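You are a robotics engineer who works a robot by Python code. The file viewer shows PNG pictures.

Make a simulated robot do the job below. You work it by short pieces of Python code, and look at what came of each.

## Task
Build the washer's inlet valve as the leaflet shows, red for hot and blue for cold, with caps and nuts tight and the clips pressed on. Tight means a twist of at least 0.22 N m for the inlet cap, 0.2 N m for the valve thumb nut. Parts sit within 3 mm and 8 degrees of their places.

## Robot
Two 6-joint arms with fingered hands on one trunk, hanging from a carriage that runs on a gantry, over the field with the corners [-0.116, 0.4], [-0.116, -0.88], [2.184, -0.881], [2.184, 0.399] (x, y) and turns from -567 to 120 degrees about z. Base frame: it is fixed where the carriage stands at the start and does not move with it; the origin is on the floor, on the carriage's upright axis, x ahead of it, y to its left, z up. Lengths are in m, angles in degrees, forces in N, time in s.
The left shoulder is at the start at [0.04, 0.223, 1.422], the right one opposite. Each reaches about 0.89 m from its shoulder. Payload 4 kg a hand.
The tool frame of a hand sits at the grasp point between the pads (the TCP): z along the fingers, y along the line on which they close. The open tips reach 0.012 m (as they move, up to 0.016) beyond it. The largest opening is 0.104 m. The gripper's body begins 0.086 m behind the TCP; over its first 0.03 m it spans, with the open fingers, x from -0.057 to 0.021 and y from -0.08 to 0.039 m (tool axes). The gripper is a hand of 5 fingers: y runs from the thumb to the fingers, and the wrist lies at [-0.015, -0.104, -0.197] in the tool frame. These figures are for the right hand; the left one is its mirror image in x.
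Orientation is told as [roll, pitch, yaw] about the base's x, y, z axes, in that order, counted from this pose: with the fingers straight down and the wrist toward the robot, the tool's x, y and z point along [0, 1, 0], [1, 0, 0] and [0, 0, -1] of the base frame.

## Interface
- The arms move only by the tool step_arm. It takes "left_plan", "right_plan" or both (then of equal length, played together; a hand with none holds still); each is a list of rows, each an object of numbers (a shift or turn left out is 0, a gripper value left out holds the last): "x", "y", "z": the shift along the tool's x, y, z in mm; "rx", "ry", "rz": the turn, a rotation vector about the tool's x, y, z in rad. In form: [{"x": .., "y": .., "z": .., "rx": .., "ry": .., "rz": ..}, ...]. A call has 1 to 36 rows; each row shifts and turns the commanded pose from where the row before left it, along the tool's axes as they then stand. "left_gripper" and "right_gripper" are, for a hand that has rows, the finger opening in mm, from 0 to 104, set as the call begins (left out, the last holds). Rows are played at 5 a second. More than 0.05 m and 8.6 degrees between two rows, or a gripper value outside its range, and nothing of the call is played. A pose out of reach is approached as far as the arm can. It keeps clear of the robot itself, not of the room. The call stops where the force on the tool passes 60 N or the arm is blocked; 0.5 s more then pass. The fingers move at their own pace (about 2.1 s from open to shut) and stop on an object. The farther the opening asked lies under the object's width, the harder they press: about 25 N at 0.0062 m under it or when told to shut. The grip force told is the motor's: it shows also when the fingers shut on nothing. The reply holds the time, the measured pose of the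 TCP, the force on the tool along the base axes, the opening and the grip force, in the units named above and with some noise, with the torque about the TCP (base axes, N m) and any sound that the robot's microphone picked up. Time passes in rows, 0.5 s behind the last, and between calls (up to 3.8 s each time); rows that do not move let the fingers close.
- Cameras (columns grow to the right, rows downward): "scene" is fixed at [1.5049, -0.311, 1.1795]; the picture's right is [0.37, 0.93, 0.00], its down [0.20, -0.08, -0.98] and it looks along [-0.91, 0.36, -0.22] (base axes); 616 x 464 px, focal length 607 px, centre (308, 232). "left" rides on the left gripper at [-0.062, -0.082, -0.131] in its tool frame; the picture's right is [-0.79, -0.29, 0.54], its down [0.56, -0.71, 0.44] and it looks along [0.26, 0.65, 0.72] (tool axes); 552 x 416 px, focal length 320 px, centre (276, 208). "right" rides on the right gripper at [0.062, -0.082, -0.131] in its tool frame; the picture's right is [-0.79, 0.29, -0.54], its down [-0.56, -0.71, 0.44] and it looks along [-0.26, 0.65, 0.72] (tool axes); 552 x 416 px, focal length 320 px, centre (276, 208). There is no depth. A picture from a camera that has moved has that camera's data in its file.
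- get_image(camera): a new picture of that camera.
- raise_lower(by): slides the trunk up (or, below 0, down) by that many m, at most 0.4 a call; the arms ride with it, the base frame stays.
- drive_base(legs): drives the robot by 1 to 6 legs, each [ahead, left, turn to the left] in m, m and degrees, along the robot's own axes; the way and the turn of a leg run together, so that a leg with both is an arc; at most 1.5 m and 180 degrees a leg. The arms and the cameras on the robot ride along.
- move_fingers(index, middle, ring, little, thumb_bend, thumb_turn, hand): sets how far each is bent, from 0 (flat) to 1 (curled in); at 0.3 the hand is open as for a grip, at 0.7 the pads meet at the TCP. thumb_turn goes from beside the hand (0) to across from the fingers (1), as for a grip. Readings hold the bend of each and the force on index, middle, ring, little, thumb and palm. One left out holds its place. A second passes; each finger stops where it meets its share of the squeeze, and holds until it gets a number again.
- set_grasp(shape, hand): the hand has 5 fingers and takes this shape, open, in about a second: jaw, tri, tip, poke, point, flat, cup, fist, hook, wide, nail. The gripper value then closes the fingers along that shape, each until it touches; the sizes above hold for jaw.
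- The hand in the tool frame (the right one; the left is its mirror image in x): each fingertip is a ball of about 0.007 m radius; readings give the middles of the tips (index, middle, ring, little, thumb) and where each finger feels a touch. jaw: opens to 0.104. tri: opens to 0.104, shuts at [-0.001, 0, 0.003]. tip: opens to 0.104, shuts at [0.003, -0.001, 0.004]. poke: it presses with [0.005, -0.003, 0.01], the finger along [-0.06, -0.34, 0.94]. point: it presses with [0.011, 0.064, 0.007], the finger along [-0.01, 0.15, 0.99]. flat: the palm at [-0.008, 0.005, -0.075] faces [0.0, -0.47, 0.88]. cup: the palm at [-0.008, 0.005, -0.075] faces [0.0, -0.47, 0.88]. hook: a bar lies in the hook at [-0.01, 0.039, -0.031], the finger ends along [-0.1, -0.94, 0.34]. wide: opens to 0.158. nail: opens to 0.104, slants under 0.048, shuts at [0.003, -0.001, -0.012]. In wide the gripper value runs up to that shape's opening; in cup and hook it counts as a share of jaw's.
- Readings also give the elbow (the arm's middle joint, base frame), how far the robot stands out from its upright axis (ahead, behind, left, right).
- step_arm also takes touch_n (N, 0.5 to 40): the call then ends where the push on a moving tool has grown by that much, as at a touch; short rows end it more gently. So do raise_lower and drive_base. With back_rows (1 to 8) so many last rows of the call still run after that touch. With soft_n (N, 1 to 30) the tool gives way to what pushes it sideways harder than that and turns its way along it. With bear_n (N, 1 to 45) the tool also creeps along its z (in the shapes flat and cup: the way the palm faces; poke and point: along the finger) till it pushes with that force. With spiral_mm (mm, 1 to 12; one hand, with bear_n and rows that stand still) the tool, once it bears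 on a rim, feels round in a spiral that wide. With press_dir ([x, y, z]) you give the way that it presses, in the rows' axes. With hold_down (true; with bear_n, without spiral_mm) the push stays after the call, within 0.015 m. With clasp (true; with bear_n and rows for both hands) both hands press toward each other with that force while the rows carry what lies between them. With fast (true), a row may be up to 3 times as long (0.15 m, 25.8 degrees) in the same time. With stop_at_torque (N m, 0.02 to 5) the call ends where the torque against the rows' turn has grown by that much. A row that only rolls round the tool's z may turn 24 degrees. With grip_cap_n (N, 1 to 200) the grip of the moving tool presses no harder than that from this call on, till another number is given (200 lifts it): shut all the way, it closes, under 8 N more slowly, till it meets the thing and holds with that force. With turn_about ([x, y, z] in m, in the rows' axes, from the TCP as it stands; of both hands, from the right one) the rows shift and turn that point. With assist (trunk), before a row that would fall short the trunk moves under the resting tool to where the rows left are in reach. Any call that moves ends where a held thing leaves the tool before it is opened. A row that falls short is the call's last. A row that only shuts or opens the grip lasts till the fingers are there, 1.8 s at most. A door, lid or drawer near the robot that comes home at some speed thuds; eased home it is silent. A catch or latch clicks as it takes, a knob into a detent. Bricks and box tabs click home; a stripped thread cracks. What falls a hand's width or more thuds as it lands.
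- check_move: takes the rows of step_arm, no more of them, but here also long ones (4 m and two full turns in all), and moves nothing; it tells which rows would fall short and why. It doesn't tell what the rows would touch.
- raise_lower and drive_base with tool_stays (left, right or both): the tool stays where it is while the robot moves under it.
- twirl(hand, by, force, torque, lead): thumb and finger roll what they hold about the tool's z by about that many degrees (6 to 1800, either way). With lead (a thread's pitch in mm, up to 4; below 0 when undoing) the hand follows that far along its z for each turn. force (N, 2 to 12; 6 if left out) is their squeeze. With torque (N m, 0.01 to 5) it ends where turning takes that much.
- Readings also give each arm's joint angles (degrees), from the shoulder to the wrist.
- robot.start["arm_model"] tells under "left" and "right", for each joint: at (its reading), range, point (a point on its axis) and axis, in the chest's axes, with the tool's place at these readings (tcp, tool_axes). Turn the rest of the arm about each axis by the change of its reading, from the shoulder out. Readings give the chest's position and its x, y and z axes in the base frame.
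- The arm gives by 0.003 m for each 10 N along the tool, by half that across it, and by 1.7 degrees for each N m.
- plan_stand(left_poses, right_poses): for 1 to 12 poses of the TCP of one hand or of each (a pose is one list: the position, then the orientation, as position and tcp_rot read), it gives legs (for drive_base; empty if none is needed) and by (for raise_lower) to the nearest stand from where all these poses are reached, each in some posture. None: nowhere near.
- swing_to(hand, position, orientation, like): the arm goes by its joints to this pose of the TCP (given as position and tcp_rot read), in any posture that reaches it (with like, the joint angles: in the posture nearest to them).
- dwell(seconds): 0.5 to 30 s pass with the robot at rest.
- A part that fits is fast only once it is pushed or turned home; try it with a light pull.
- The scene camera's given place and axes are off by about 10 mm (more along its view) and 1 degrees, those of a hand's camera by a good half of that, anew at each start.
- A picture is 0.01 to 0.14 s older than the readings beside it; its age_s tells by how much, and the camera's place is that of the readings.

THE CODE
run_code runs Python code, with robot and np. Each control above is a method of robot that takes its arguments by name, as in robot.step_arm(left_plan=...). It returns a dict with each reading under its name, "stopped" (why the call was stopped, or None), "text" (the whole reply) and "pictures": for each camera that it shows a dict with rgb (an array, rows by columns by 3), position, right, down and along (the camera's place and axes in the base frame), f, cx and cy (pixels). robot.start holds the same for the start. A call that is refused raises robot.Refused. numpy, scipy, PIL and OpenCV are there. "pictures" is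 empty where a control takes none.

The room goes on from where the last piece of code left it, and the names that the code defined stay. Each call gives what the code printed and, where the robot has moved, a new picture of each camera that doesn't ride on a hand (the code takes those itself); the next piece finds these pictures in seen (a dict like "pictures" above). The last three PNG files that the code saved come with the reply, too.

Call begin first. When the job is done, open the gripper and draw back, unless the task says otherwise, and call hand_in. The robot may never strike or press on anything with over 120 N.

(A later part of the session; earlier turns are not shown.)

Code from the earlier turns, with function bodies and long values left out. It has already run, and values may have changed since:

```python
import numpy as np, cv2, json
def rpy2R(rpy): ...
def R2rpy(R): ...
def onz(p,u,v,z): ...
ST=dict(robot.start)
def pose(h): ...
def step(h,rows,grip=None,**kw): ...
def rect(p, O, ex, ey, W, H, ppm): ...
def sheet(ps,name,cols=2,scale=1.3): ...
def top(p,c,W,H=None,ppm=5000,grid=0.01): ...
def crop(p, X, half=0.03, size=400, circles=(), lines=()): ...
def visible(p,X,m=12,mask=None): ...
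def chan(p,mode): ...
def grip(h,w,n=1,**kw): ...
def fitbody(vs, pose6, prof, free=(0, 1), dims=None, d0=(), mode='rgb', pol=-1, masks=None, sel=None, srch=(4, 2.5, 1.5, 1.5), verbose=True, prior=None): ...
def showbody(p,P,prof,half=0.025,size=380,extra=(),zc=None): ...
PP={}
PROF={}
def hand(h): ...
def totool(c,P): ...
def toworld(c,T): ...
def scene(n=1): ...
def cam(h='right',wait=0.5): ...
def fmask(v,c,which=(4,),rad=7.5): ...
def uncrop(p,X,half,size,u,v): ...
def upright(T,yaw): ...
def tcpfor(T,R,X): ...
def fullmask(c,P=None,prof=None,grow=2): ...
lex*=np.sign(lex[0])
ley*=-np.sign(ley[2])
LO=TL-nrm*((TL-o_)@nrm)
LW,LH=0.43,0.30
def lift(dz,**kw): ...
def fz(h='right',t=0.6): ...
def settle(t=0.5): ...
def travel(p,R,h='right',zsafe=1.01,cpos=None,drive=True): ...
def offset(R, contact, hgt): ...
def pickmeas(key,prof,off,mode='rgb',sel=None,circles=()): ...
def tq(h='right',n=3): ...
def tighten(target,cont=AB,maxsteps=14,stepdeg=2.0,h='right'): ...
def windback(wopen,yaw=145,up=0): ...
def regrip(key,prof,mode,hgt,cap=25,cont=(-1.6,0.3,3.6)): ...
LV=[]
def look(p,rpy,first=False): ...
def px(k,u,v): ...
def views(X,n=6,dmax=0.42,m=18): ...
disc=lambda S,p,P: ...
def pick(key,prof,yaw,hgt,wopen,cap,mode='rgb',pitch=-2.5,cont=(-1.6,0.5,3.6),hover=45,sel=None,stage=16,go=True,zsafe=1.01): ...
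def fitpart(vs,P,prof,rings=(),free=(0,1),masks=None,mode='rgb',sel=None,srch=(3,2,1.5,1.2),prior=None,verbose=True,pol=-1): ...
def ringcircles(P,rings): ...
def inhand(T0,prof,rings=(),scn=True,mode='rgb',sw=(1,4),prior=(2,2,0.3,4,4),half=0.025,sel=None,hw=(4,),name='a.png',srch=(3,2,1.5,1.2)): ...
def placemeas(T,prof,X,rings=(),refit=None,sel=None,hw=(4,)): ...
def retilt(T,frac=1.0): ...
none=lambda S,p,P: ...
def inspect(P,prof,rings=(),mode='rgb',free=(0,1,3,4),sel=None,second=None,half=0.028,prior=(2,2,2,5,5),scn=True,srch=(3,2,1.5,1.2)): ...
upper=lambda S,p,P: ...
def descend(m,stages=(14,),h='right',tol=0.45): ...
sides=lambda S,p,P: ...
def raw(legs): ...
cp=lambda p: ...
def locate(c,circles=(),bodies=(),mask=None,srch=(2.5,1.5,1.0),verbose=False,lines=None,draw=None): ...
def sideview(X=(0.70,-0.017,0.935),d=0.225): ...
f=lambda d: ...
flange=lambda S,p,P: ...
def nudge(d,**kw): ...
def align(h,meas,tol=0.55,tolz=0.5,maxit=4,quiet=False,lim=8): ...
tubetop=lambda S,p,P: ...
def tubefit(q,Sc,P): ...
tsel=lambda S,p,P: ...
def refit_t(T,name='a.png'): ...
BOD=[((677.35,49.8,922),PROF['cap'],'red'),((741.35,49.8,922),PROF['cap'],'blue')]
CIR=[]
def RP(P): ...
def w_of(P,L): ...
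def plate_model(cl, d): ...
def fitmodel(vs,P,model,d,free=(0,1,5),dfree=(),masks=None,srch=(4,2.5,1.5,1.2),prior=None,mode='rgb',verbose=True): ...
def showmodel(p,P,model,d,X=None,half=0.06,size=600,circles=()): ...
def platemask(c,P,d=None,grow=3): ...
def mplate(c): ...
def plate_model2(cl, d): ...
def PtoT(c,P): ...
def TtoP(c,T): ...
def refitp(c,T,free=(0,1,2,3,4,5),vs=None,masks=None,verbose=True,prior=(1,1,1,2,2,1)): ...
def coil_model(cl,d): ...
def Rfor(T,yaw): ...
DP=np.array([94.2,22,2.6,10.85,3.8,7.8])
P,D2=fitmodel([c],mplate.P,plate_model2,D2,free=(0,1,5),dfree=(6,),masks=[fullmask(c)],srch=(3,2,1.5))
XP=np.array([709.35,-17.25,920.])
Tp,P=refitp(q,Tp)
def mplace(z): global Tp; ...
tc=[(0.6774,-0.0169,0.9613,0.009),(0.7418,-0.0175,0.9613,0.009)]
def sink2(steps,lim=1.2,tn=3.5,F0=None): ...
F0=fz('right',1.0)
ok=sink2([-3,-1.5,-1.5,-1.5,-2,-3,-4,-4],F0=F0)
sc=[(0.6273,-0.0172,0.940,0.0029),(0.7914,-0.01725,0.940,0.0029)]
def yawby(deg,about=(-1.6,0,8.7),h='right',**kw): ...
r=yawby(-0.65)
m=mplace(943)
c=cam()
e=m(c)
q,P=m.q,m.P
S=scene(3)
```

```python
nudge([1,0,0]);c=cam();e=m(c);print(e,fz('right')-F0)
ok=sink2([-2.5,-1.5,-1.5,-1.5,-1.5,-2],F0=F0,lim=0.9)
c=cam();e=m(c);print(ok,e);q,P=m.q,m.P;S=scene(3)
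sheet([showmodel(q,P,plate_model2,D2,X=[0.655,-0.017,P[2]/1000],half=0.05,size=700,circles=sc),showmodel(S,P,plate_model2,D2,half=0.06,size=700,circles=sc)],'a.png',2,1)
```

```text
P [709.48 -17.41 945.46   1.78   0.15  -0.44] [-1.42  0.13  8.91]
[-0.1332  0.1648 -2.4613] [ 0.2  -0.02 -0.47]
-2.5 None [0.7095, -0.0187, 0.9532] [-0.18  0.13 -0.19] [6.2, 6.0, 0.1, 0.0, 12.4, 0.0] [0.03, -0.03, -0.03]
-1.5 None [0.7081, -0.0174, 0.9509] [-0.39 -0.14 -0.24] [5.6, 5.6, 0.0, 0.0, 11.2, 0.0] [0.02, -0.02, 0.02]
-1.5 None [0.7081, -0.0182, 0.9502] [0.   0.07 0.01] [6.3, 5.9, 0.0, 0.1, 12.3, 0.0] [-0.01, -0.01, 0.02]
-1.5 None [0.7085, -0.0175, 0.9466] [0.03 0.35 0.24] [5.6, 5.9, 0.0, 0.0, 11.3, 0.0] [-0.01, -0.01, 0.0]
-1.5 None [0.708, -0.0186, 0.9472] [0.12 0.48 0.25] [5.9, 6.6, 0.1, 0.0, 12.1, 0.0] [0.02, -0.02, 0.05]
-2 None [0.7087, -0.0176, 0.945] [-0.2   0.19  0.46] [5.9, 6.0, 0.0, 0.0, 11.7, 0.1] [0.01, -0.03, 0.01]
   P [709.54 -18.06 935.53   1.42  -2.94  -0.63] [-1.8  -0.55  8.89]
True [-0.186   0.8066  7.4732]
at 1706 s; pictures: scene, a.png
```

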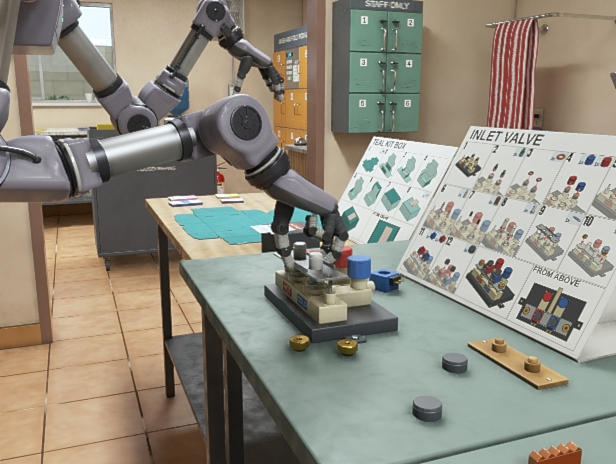

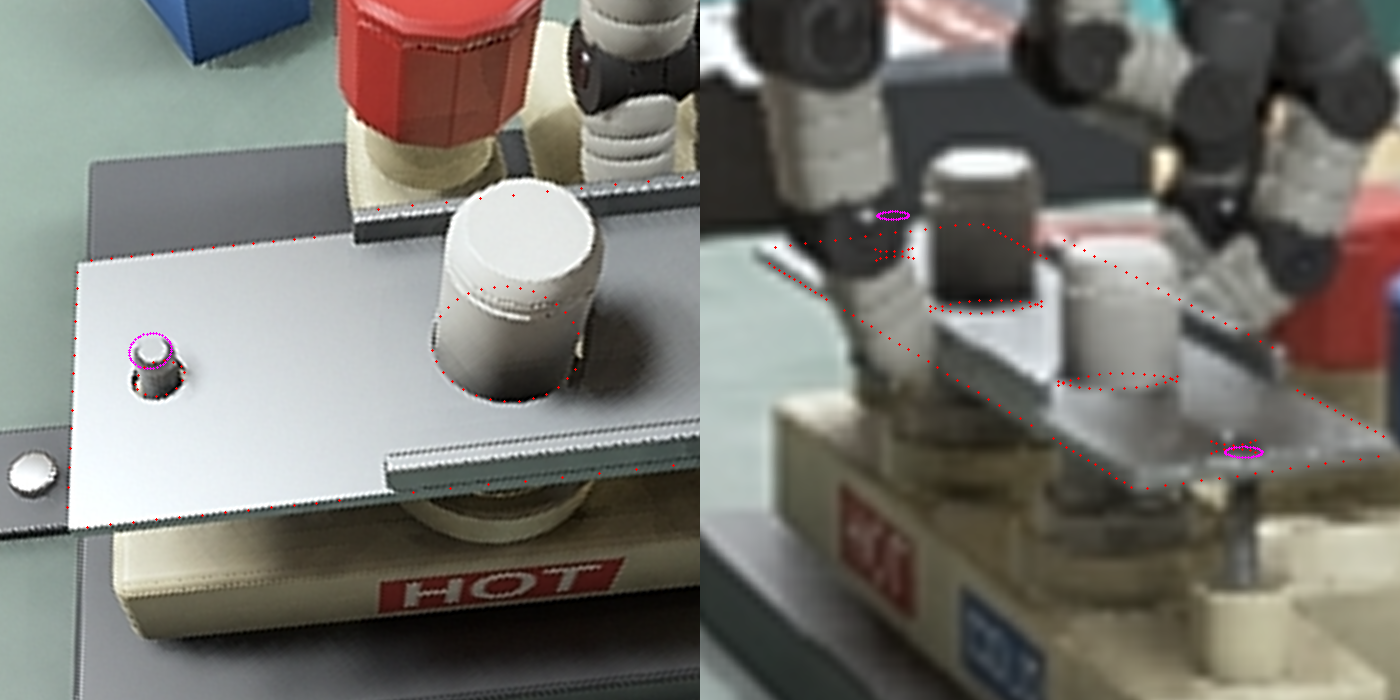

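```python
nudge([0,1,0]);c=cam();e=m(c);print(e,fz('right')-F0)
if m.P[4]<-1.8:
    yawby(0.5);settle();c=cam();e=m(c);print(e,fz('right')-F0)
q,P=m.q,m.P;S=scene(3)
sheet([showmodel(q,P,plate_model2,D2,X=[0.655,-0.017,P[2]/1000],half=0.05,size=700,circles=sc),showmodel(S,P,plate_model2,D2,half=0.06,size=700,circles=sc)],'a.png',2,1)
```

```text
P [709.19 -16.61 935.46   1.52   0.06  -0.44] [-1.51  0.04  9.  ]
[ 0.1634 -0.641   7.5377] [-0.13  0.35 -0.28]
at 1708 s; pictures: scene, a.png
```

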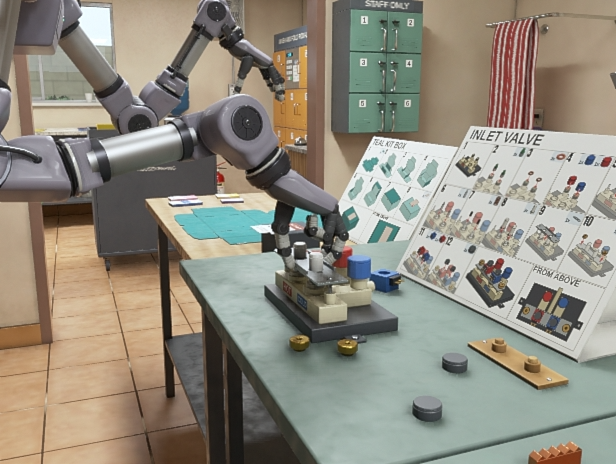

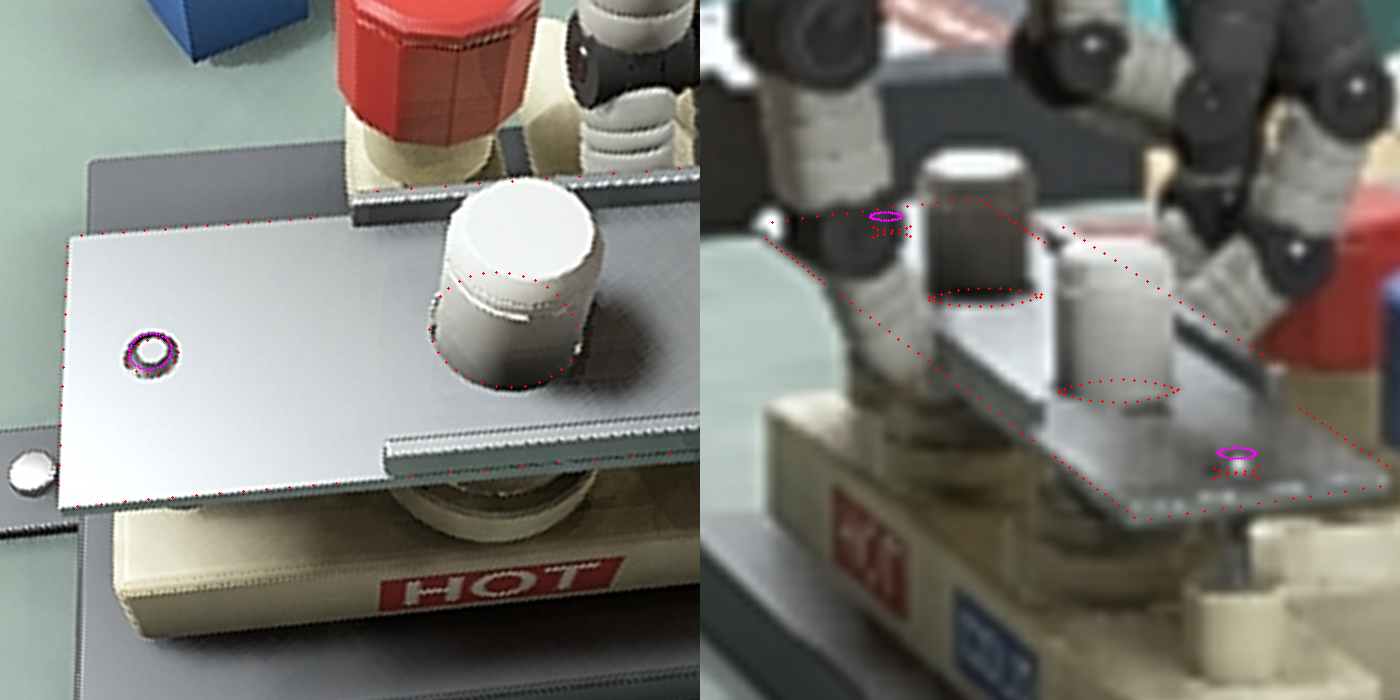

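```python
ok=sink2([-3,-3,-2.5,-2,-1.5,-1.5,-1,-0.8,-0.8,-0.8],F0=F0,lim=1.5)
hand('right')
c=cam();e=m(c);print(ok,e);q,P=m.q,m.P;S=scene(3)
sheet([showmodel(q,P,plate_model2,D2,X=[0.68,-0.01,P[2]/1000],half=0.07,size=700,circles=sc),showmodel(S,P,plate_model2,D2,half=0.07,size=700,circles=sc)],'a.png',2,1)
```

```text
-3 None [0.7081, -0.0163, 0.9412] [ 0.34  0.3  -0.13] [5.9, 6.3, 0.1, 0.1, 12.1, 0.0] [0.01, 0.0, 0.03]
-3 None [0.7084, -0.0171, 0.9376] [ 0.17  0.23 -0.01] [5.9, 6.3, 0.0, 0.0, 12.4, 0.0] [0.01, 0.0, -0.02]
-2.5 None [0.7079, -0.0173, 0.9355] [-0.09  0.72  0.04] [5.4, 5.8, 0.0, 0.1, 11.2, 0.0] [-0.03, -0.01, 0.01]
-2 None [0.7066, -0.0167, 0.9344] [-0.18  0.35 -0.02] [5.9, 6.5, 0.0, 0.0, 12.1, 0.0] [0.0, 0.07, 0.01]
-1.5 None [0.7079, -0.0175, 0.9331] [-0.1   0.5  -0.23] [5.8, 6.4, 0.0, 0.1, 12.1, 0.0] [0.03, 0.03, -0.02]
-1.5 None [0.7076, -0.0176, 0.9306] [0.12 0.23 0.25] [5.9, 6.1, 0.1, 0.0, 12.0, 0.0] [-0.06, -0.04, 0.0]
-1 None [0.7068, -0.0176, 0.9301] [-0.22  0.02  0.01] [5.5, 6.3, 0.0, 0.0, 11.7, 0.1] [-0.01, 0.01, -0.01]
-0.8 None [0.7089, -0.0175, 0.9297] [0.03 0.14 0.4 ] [5.9, 6.3, 0.0, 0.0, 12.2, 0.0] [0.02, 0.0, 0.01]
-0.8 None [0.7088, -0.0175, 0.9295] [0.02 0.   1.53] [6.1, 6.3, 0.0, 0.1, 12.3, 0.1] [0.02, -0.04, 0.01]
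right w 0.0374 g 12.2 ff [6.1, 6.3, 0.0, 0.1, 12.3, 0.1] tips [[7.9, 26.0, 3.8], [-10.2, 25.4, 4.5], [-0.7, -28.2, 2.3]] F [-0.3, 0.1, 0.2] stop None ['right_touch: [[0.0074, 0.0206, 0.0038], [-0.01, 0.0212, 0.0032], -, -, [0.0004, -0.0224, 0.002]]']
   P [709.04 -16.24 919.88   1.02  -0.38  -0.61] [-1.54 -0.01  9.17]
False [ 0.3093 -1.0145 23.1212]
at 1722 s; pictures: scene, a.png
```

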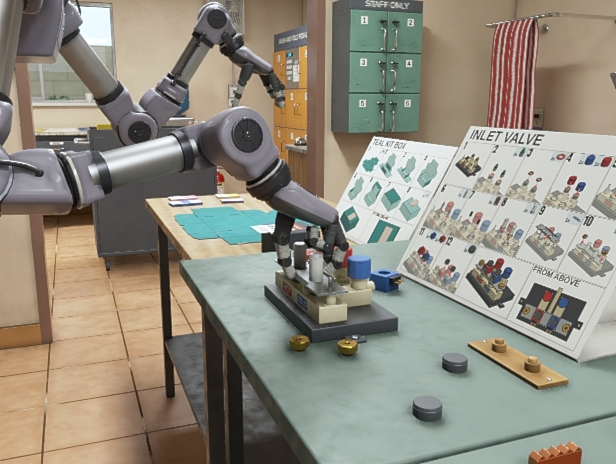

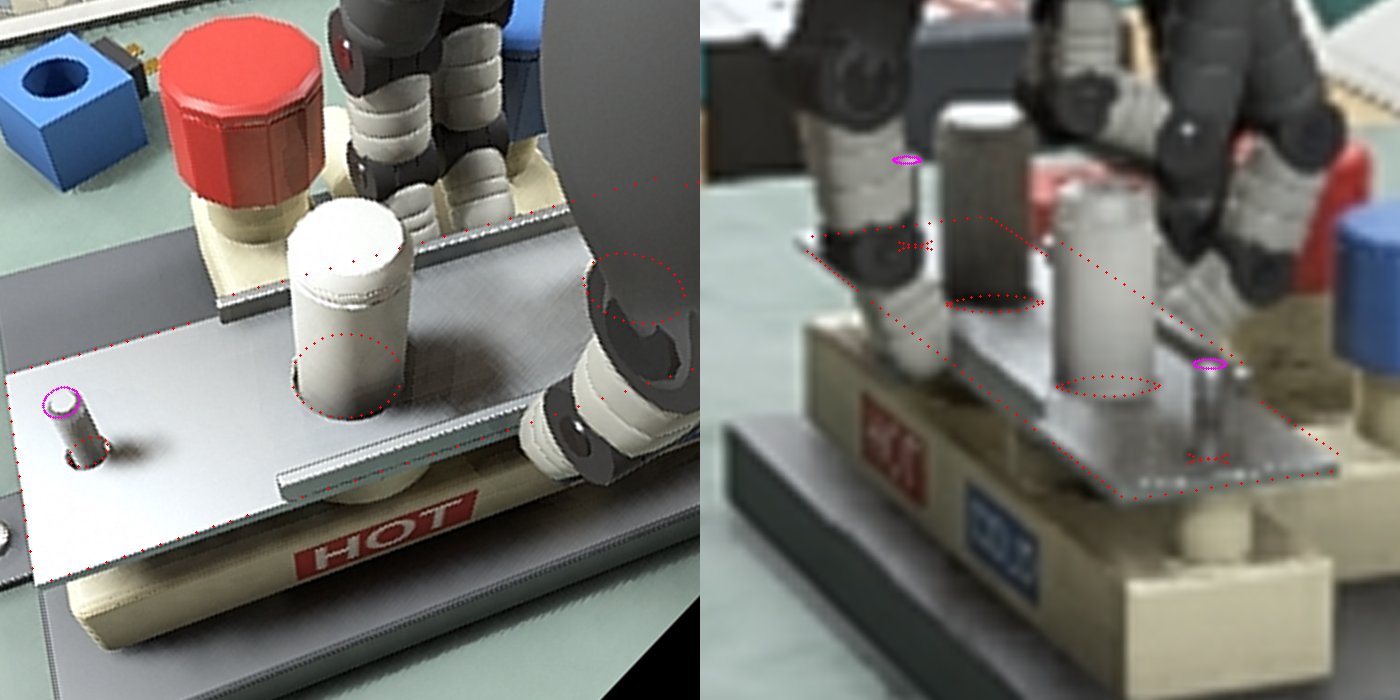

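```python
nudge([0,-1,0]);lift(-0.4);print(fz('right')-F0)
grip('right',48,4);hand('right')
r=lift(55,touch_n=3);print(r['stopped']);hand('right')
c=cam();Pp=np.array([709.3,-17.2,920,0,0,0.]);q=locate(c,CIR,BOD,mask=platemask(c,Pp),verbose=True)
Pp=fitmodel([q],Pp,plate_model,DP,free=(0,1,2,3,4,5),masks=[fullmask(q)],srch=(3,2,1.5),prior=(1,1,1,1,1,1));S=scene(3)
sheet([showmodel(q,Pp,plate_model,DP,half=0.1,size=700,circles=sc),showmodel(S,Pp,plate_model,DP,half=0.07,size=700,circles=sc)],'a.png',2,1)
```

```text
[-0.32  0.47  1.57]
right w 0.0483 g 0.1 ff [0.0, 0.0, 0.1, 0.0, 0.1, 0.0] tips [[7.7, 32.4, 3.1], [-10.0, 30.7, 4.0], [0.3, -33.1, 3.1]] F [0.2, 0.2, 0.1] stop None []
None
right w 0.0483 g 0.1 ff [0.1, 0.0, 0.0, 0.0, 0.0, 0.0] tips [[8.7, 31.5, 4.5], [-10.0, 30.7, 4.0], [0.5, -31.9, 2.8]] F [0.1, 1.1, -0.7] stop None []
corr [-0.39  0.39 -0.15] rot [ 0.066 -0.028  0.063] edges 137 med 0.13 leaf 95
pose [709.08 -17.57 919.57   0.06  -0.17  -0.06]  n 124 med 0.22
at 1731 s; pictures: scene, a.png
```

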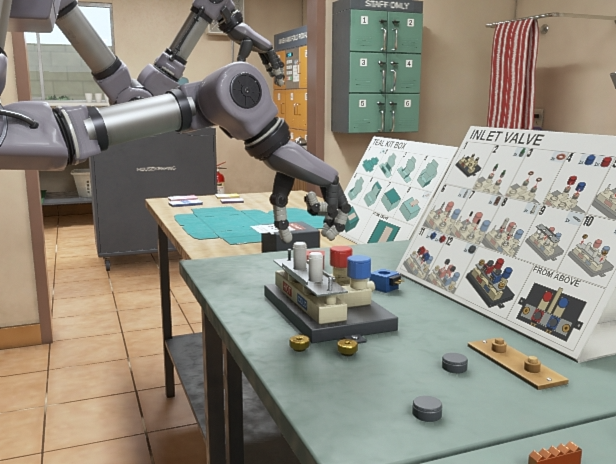

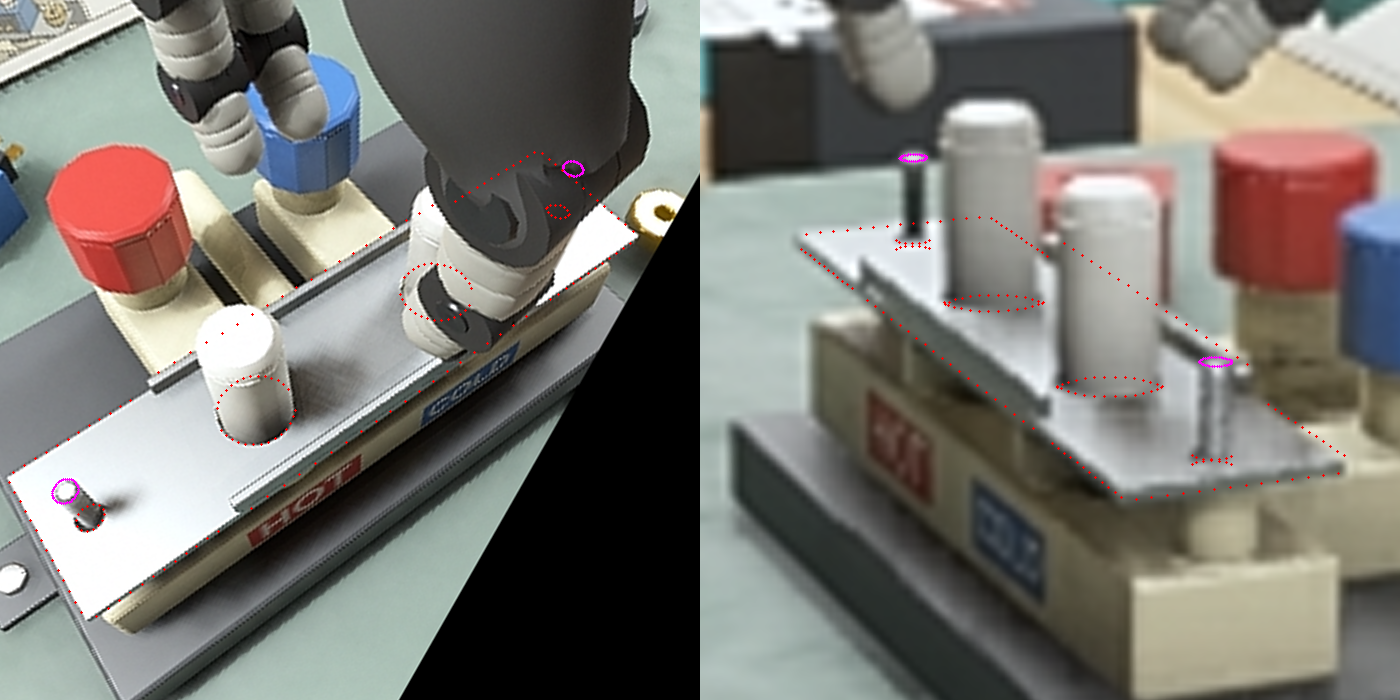

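```python
PPL=Pp.copy()
print(PP.keys(),PROF.keys() if isinstance(PROF,dict) else type(PROF));print({k:PP[k] for k in PP if 'nut' in k or 'clip' in k})
print({k:PROF[k] for k in PROF if 'nut' in k or 'clip' in k or 'cap' in k})
S=scene(6)
v1=list(views(np.array([0.86,-0.022,0.868]),3));v2=list(views(np.array([0.8257,-0.0742,0.868]),3))
sheet([crop(v,[0.86,-0.022,0.868],0.022,400) for v in v1+[S]]+[crop(v,[0.8257,-0.0742,0.868],0.022,400) for v in v2+[S]],'a.png',4,1)
```

```text
dict_keys(['s1', 's2', 'capB', 'capR', 'clip1', 'clip2', 'nut1', 'nut2', 'w1', 'w2', 'd1', 'd2', 'p1', 'p2', 'k1', 'k2', 't1', 't2']) dict_keys(['s', 'capB', 'capR', 'clip1', 'clip2', 'nut1', 'nut2', 'w', 'cap', 'd1', 'd2', 'p1', 'p2', 'k1', 'k2', 't1', 't2', 'd', 'p', 'k', 't'])
{'clip1': array([940.4289,  77.0641, 860.    ,   0.    ,   0.    ]), 'clip2': array([1025.1518,   -9.7674,  860.    ,    0.    ,    0.    ]), 'nut1': array([860.5823, -21.6897, 860.    ,   0.    ,   0.    ]), 'nut2': array([825.6789, -74.1561, 860.    ,   0.    ,   0.    ])}
{'capB': [(0, np.float64(25.474505170425612), np.float64(17.297163732198946))], 'capR': [(0, np.float64(24.65614610816032), np.float64(17.443365853993555))], 'clip1': [(0, np.float64(12.045396062925535), np.float64(14.738143221076857))], 'clip2': [(0, np.float64(13.637051974314243), np.float64(14.342251510109797))], 'nut1': [(0, np.float64(15.044295136126301), np.float64(11.471706493695843))], 'nut2': [(0, np.float64(15.042038127435248), np.float64(11.459639678434575))], 'cap': [(0, 25.5, 17.3)]}
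at 1731 s; pictures: a.png
```

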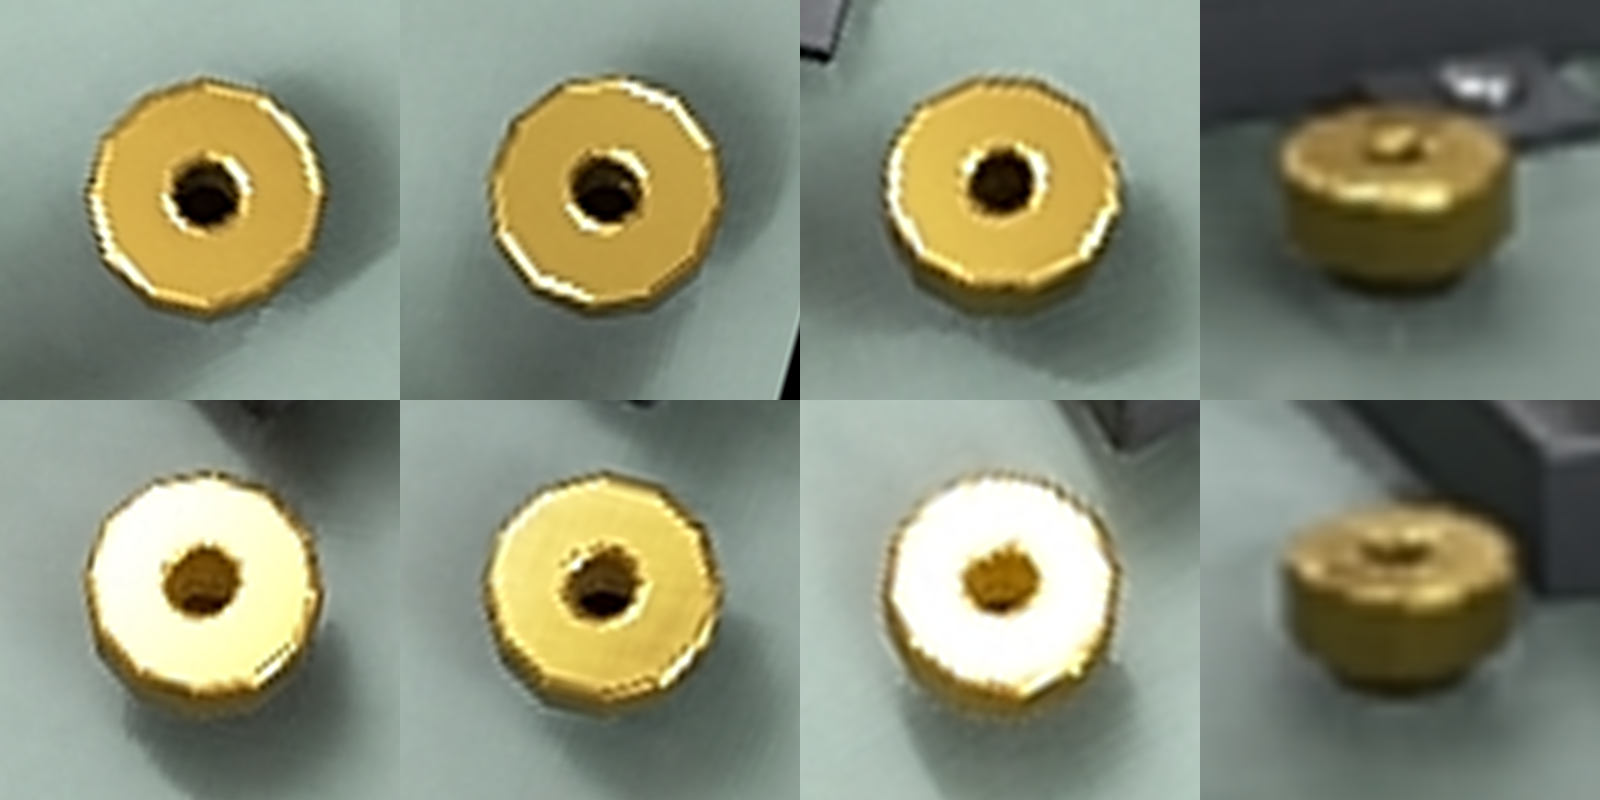

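```python
print(LO,lex,ley,LW,LH,len(LV))
best=[]
for nm,(u,v) in dict(s10=(0.88,0.52),s11=(0.12,0.82),s12=(0.33,0.82),fin=(0.54,0.82),above=(0.82,0.82)).items():
    X=LO+u*LW*lex+v*LH*ley
    cand=[p for p in (list(LV.values()) if isinstance(LV,dict) else LV) if visible(p,X,50,fullmask(p) if 'tips' in p else None)]
    cand.sort(key=lambda p:np.linalg.norm(p['position']-X))
    if cand: best.append(rect(cand[0],X-0.055*lex-0.05*ley,lex,ley,0.11,0.10,5000))
sheet(best,'a.png',3,1)
pf_=lambda d:[(0,d[0],d[1]),(d[0],d[2]-1,d[3]),(d[2]-1,d[2],(d[3],d[3]-1))] if False else [(0,d[0],d[1]),(d[0],d[2],d[3])]
for k_,vv in (('nut1',v1),('nut2',v2)):
    P_,d_=fitbody(vv+[S],PP[k_],pf_,d0=(5,8.5,14,12.3));PP[k_]=P_
sheet([showbody(v,PP['nut2'],pf_(d_),0.022,400) for v in v2+[S]],'b.png',4,1)
```

```text
[0.5664 0.3646 1.1292] [ 0.9994  0.0358 -0.    ] [ 0.0179 -0.4999 -0.8659] 0.43 0.3 8
pose [860.33 -22.27 860.     0.     0.  ] dims [13.46  8.39 14.35 12.2 ] views 4 n 264 med 0.25
pose [825.46 -73.87 860.     0.     0.  ] dims [12.73  8.33 13.89 11.59] views 4 n 214 med 0.24
at 1731 s; pictures: a.png, b.png
```

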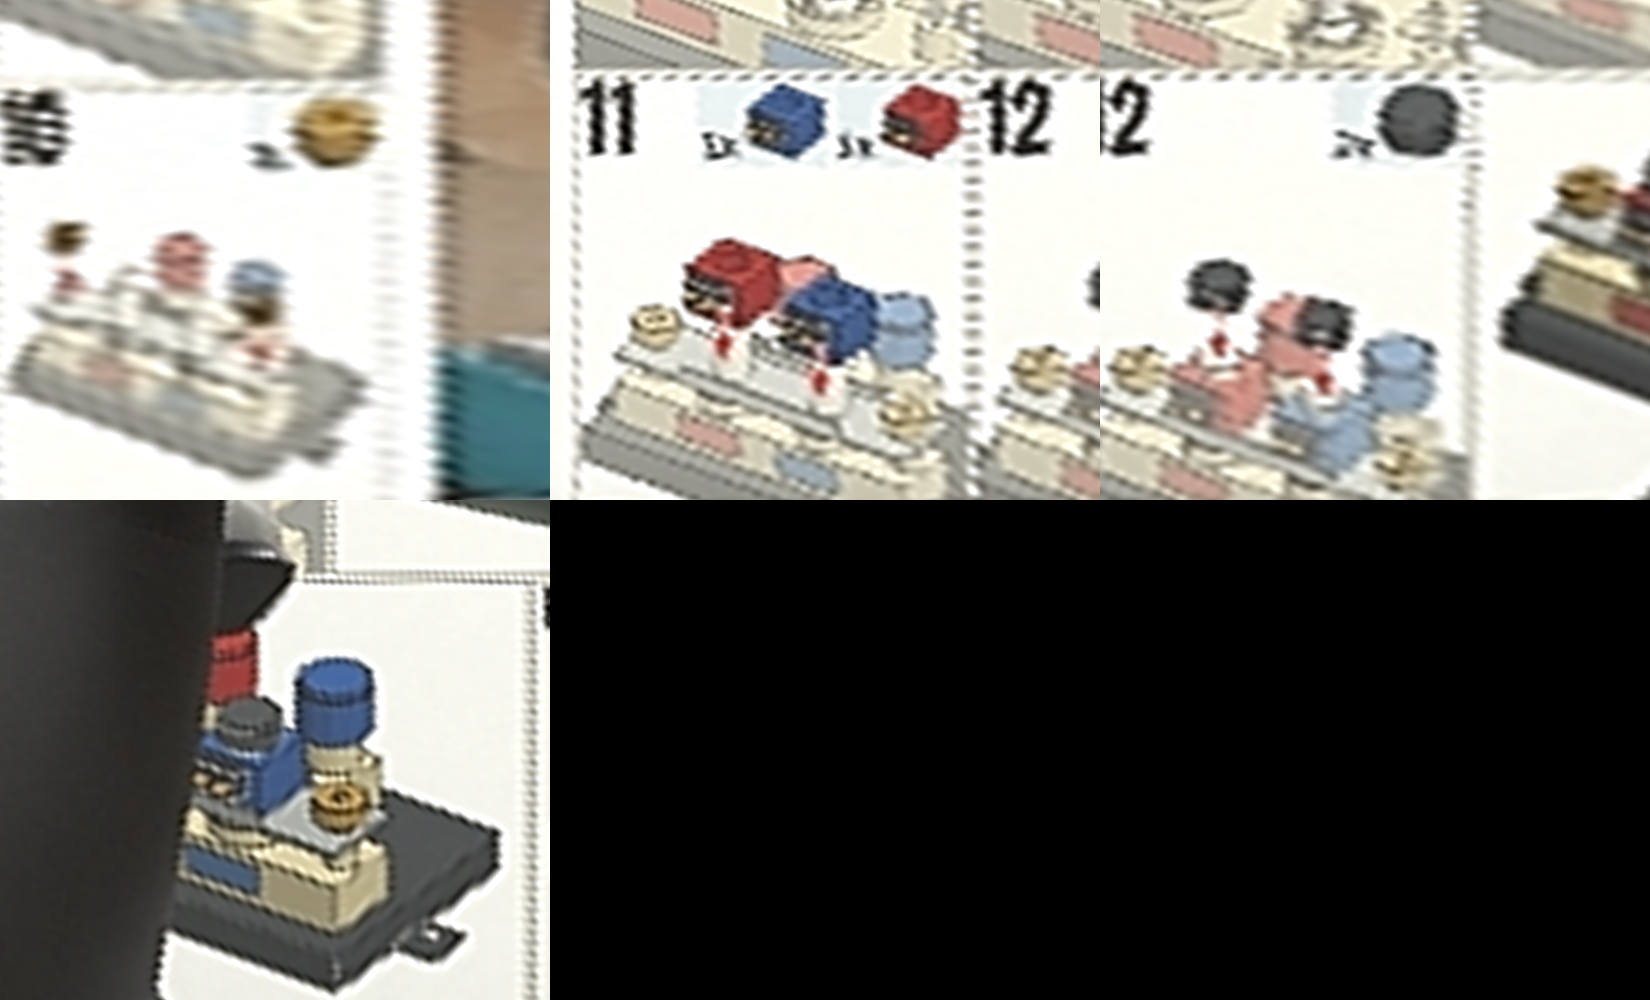

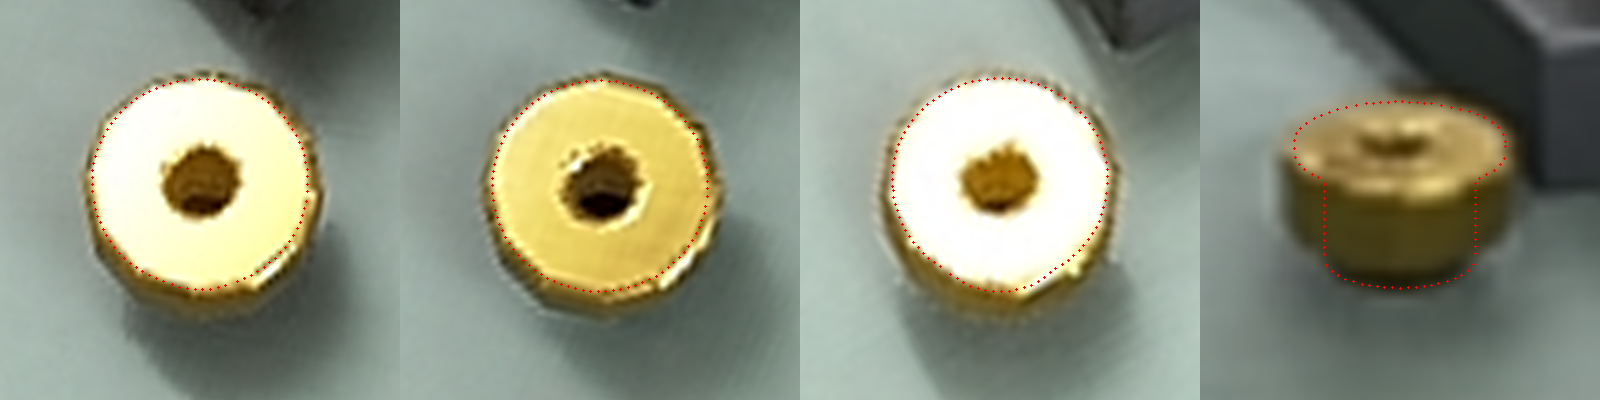

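```python
_chan0=chan
def chan(p,mode):
    if mode=='brass':
        I=p['rgb'].astype(np.float32);return 255*(I[...,0]+20)/(I[...,0]+I[...,1]+I[...,2]+60)*4
    return _chan0(p,mode)
for k_,vv in (('nut1',v1),('nut2',v2)):
    P_,d_=fitbody(vv+[S],PP[k_],lambda d:[(0,4,8.3),(d[0],d[1],d[2])],d0=(4,13.5,12.6),mode='brass',srch=(2,1.5,1.5));PP[k_]=P_
pn=[(0,4,8.3),(d_[0],d_[1],d_[2])]
sheet([showbody(v,PP['nut1'],pn,0.022,400) for v in v1+[S]]+[showbody(v,PP['nut2'],pn,0.022,400) for v in v2+[S]],'b.png',4,1)
```

```text
pose [860.19 -22.65 860.     0.     0.  ] dims [11.15 14.41 12.73] views 4 n 266 med 0.27
pose [825.9  -73.99 860.     0.     0.  ] dims [10.7  14.77 12.8 ] views 4 n 273 med 0.25
at 1731 s; pictures: b.png
```

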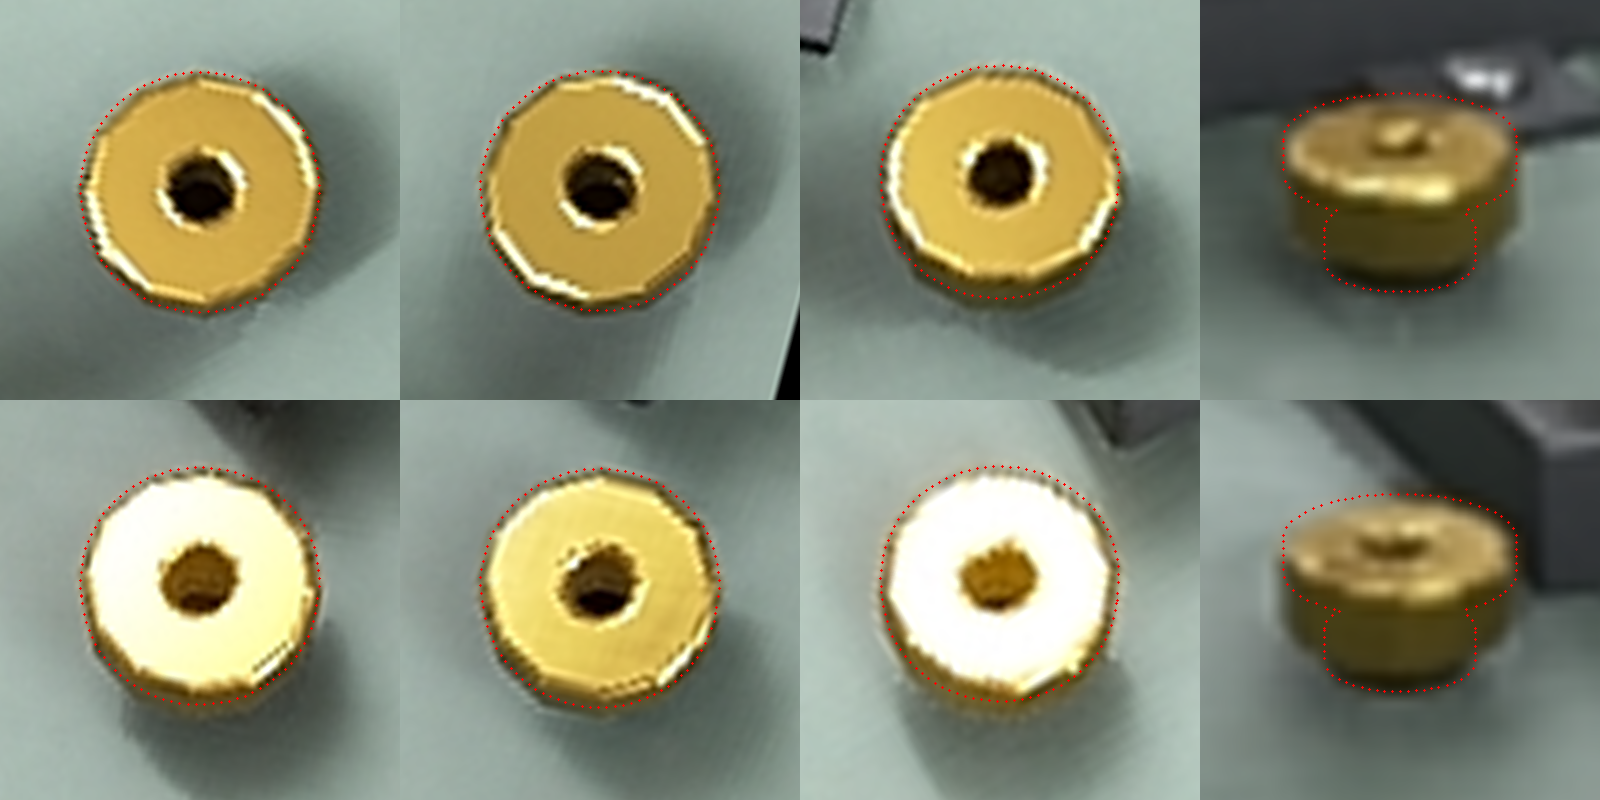

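```python
PROF['nut']=[(0,4.5,8.3),(4.5,13.4,12.6)]
grip('right',36,3)
Rg=rpy2R([0,-1.0,80]);offn=offset(Rg,(-1.4,0.3,3.6),10.0)
travel((PP['nut1'][:3]-Rg@offn+[0,0,60])/1000,Rg,zsafe=1.03,cpos=(0.48,-0.35))
m=pickmeas('nut1',PROF['nut'],offn,mode='brass');c=cam();e=m(c);print(e,m.P)
sheet([c['rgb'],top(v1[0],[0.835,-0.03,0.862],0.14,ppm=4000),showbody(m.c,m.P,PROF['nut'],0.03,552)],'a.png',3,1)
```

```text
right t 1741.0 p [0.8588, -0.0217, 0.935] rot [0.0, -0.9, 79.9] F [-0.3, 0.3, 0.0] w 0.0358 g 0.1 stop None
  q [-0.9, 11.1, 0.0, 103.3, 2.9, -65.1, 13.5] chest [0.5097, -0.5036, 1.4246]
[  0.6229  -0.416  -61.3893] [860.9748 -22.5266 860.       0.       0.    ]
at 1742 s; pictures: scene, a.png
```

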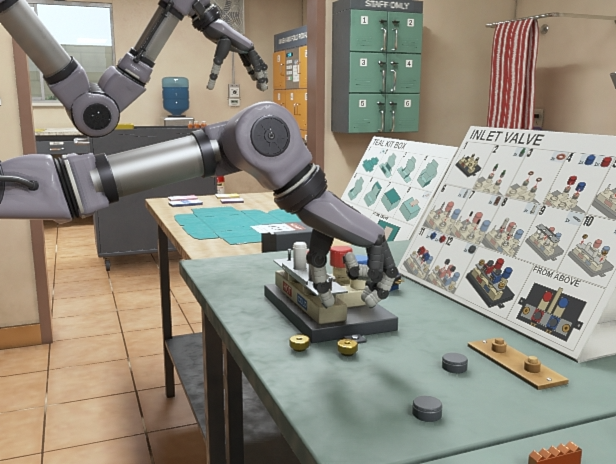

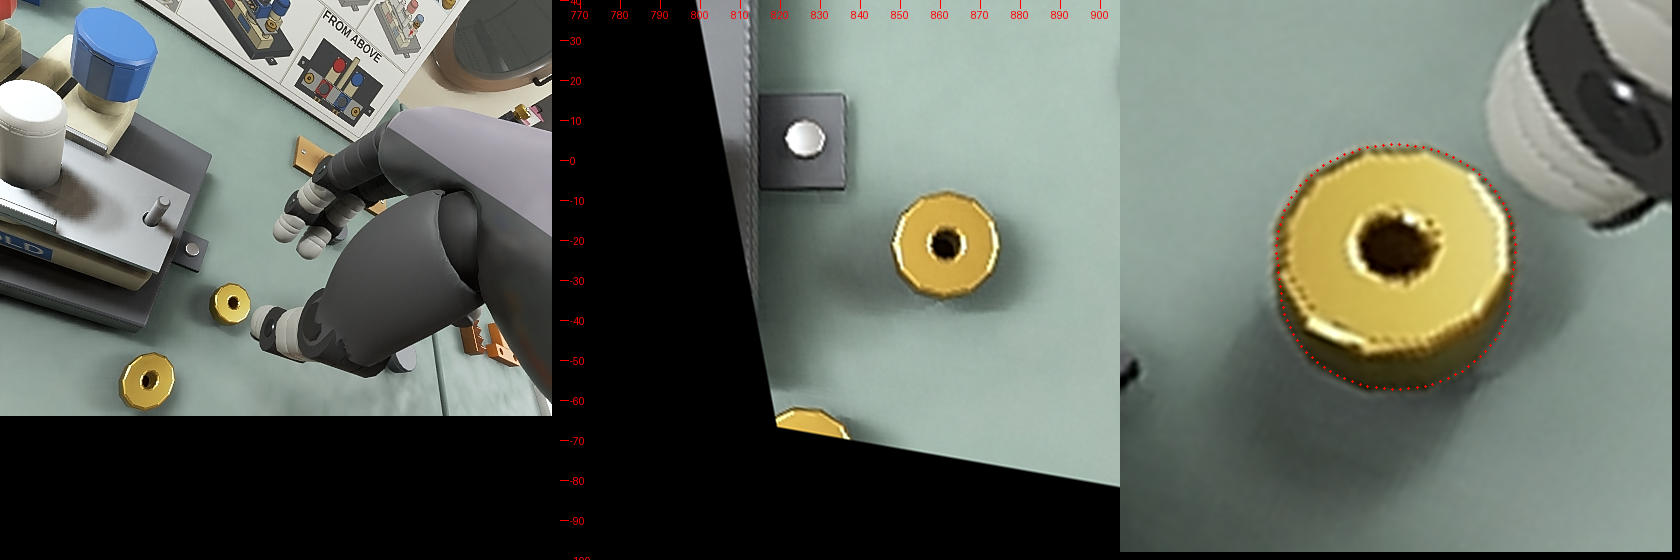

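```python
PP['nut1']=m.P.copy()
c,e=descend(m,(16,));T0=totool(m.c,m.P);pre=showbody(m.c,m.P,PROF['nut'],0.03,450);hand('right')
grip('right',0,5,grip_cap_n=8);hand('right')
lift(20);hand('right')
RN=[(14.0,3.7,1,'gray')]
Tn=inhand(T0,PROF['nut'],(),mode='brass',sw=(0,1,4),hw=(0,1,4))
```

```text
stage [  0.63  -0.38 -61.38]
  err [  0.63  -0.4  -16.02]
  err [-0.67 -0.38  0.35]
  err [ 0.12 -0.72  0.77]
  err [ 0.34  0.63 -0.71]
  err [ 0.45 -0.45 -0.15]
right w 0.0358 g 0.1 ff [0.0, 0.0, 0.1, 0.0, 0.0, 0.0] tips [[7.6, 24.8, 4.1], [-9.4, 24.8, 3.7], [0.4, -26.5, 3.1]] F [-0.3, 0.8, -0.6] stop None []
right w 0.0157 g 7.7 ff [4.9, 2.7, 0.0, 0.0, 7.2, 0.0] tips [[7.0, 12.7, 4.9], [-9.7, 15.6, 4.2], [0.4, -18.7, 2.4]] F [-0.2, -0.6, 1.1] stop None ['right_touch: [[0.004, 0.0092, 0.003], [-0.0083, 0.01, 0.0042], -, -, [-0.0019, -0.0127, 0.0035]]']
right w 0.0164 g 7.4 ff [5.2, 2.8, 0.0, 0.0, 7.5, 0.1] tips [[7.4, 12.6, 4.1], [-9.7, 15.6, 4.2], [0.4, -18.7, 2.4]] F [0.3, 0.1, -0.1] stop None ['right_touch: [[0.0046, 0.0094, 0.004], [-0.0086, 0.0102, 0.004], -, -, [-0.0017, -0.0127, 0.0028]]']
pose [861.98 -23.42 880.32   1.23   3.22] n 66 med 0.25
(array([-2.3609, -0.9664, 13.358 ]), array([-0.0598,  0.0039, -0.9981])) from (array([-1.9239, -0.2392, 13.748 ]), array([-0.0007,  0.0151, -1.    ]))
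at 1758 s; pictures: scene, a.png
```

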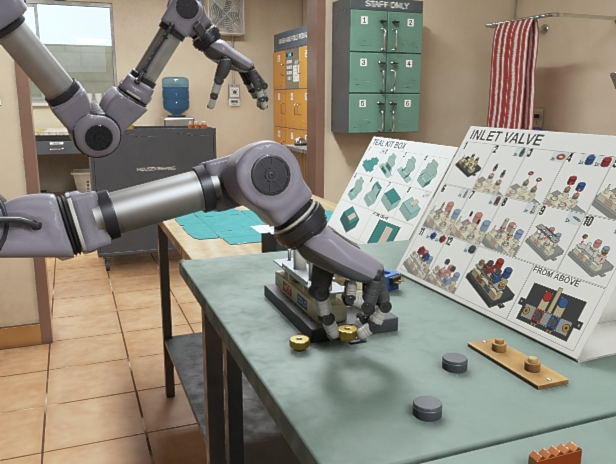

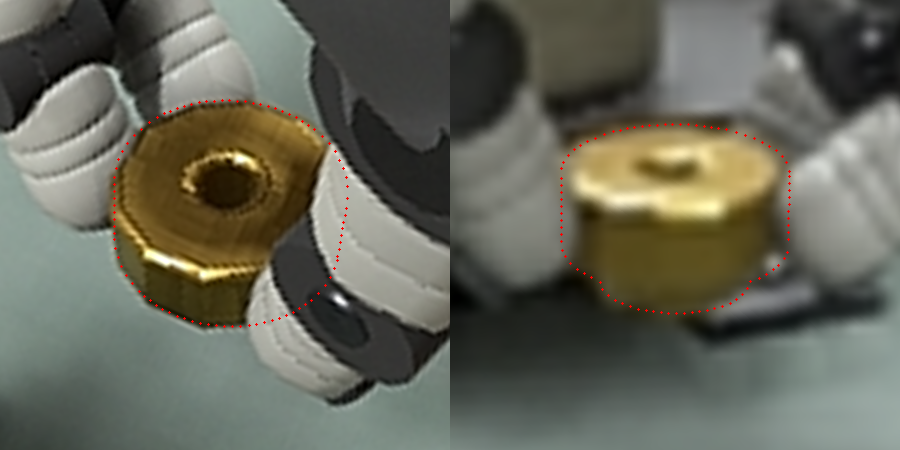

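```python
c=cam();Pw=toworld(c,T0);print(Pw)
ct=np.r_[Pw[:2],Pw[2]+14]/1000
sheet([crop(c,ct,0.016,640,[(*ct,0.0036),(*ct,0.0047,(0,255,255)),(*ct,0.0116,(255,0,0))])],'a.png',1,1)
```

```text
[861.8111 -22.1931 880.344    0.      -0.    ]
at 1758 s; pictures: scene, a.png
```

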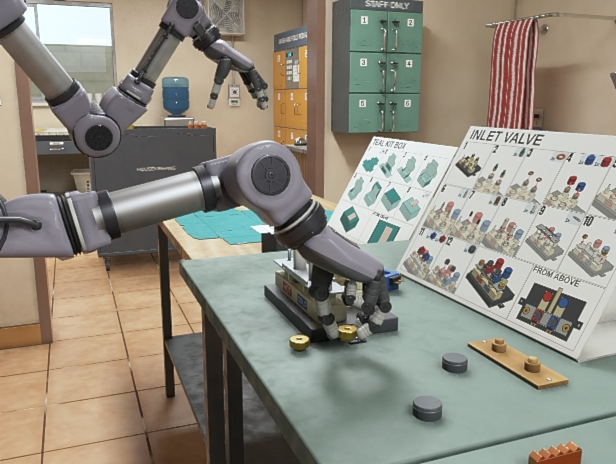

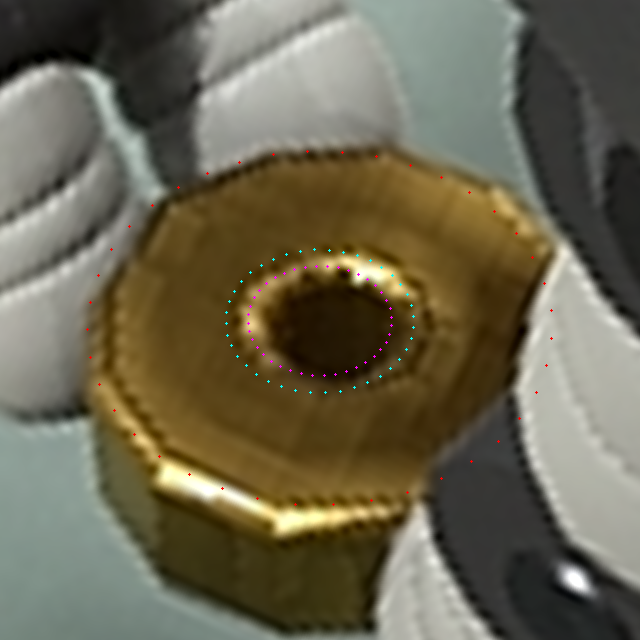

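```python
uv=uncrop(c,ct,0.016,640,333,324);Xh=onz(c,*uv,ct[2])*1000;Pw[:2]=Xh[:2];Tn=totool(c,Pw);print(Tn)
SR=np.array([791.4,-17.25,940.]);SL=np.array([627.3,-17.2,940.])
Rn=upright(Tn,135);print(R2rpy(Rn))
travel(tcpfor(Tn,Rn,SR+[0,0,22]),Rn,zsafe=1.02,cpos=(0.48,-0.35))
m=placemeas(Tn,PROF['nut'],SR+[0,0,5]);c,e=align('right',m,tol=0.5,tolz=0.7)
q,P=m.q,m.P;S=scene(4);ct=np.r_[P[:2],P[2]+14]/1000
cs=[(*(SR/1000),0.0029),(*(SR[:2]/1000),0.9226,0.0029),(*ct,0.0047,(0,255,255))]
sheet([showbody(q,P,PROF['nut'],0.025,600,cs),showbody(S,P,PROF['nut'],0.025,600,cs)],'a.png',2,1)
```

```text
(array([-2.2747, -0.8488, 13.738 ]), array([-0.0008,  0.0158, -0.9998]))
[ -0.0441  -0.9047 135.0003]
right t 1767.2 p [0.7899, -0.019, 0.9744] rot [-0.1, -1.0, 135.2] F [-1.1, 0.3, -0.4] w 0.0164 g 7.9 stop None
  q [4.5, 31.4, 0.0, 103.6, 55.7, -75.6, -37.7] chest [0.4389, -0.4951, 1.4244]
  err [ -0.49   1.2  -16.  ]
  err [-0.74  0.31  0.18]
  err [0.44 0.25 0.1 ]
at 1771 s; pictures: scene, a.png
```

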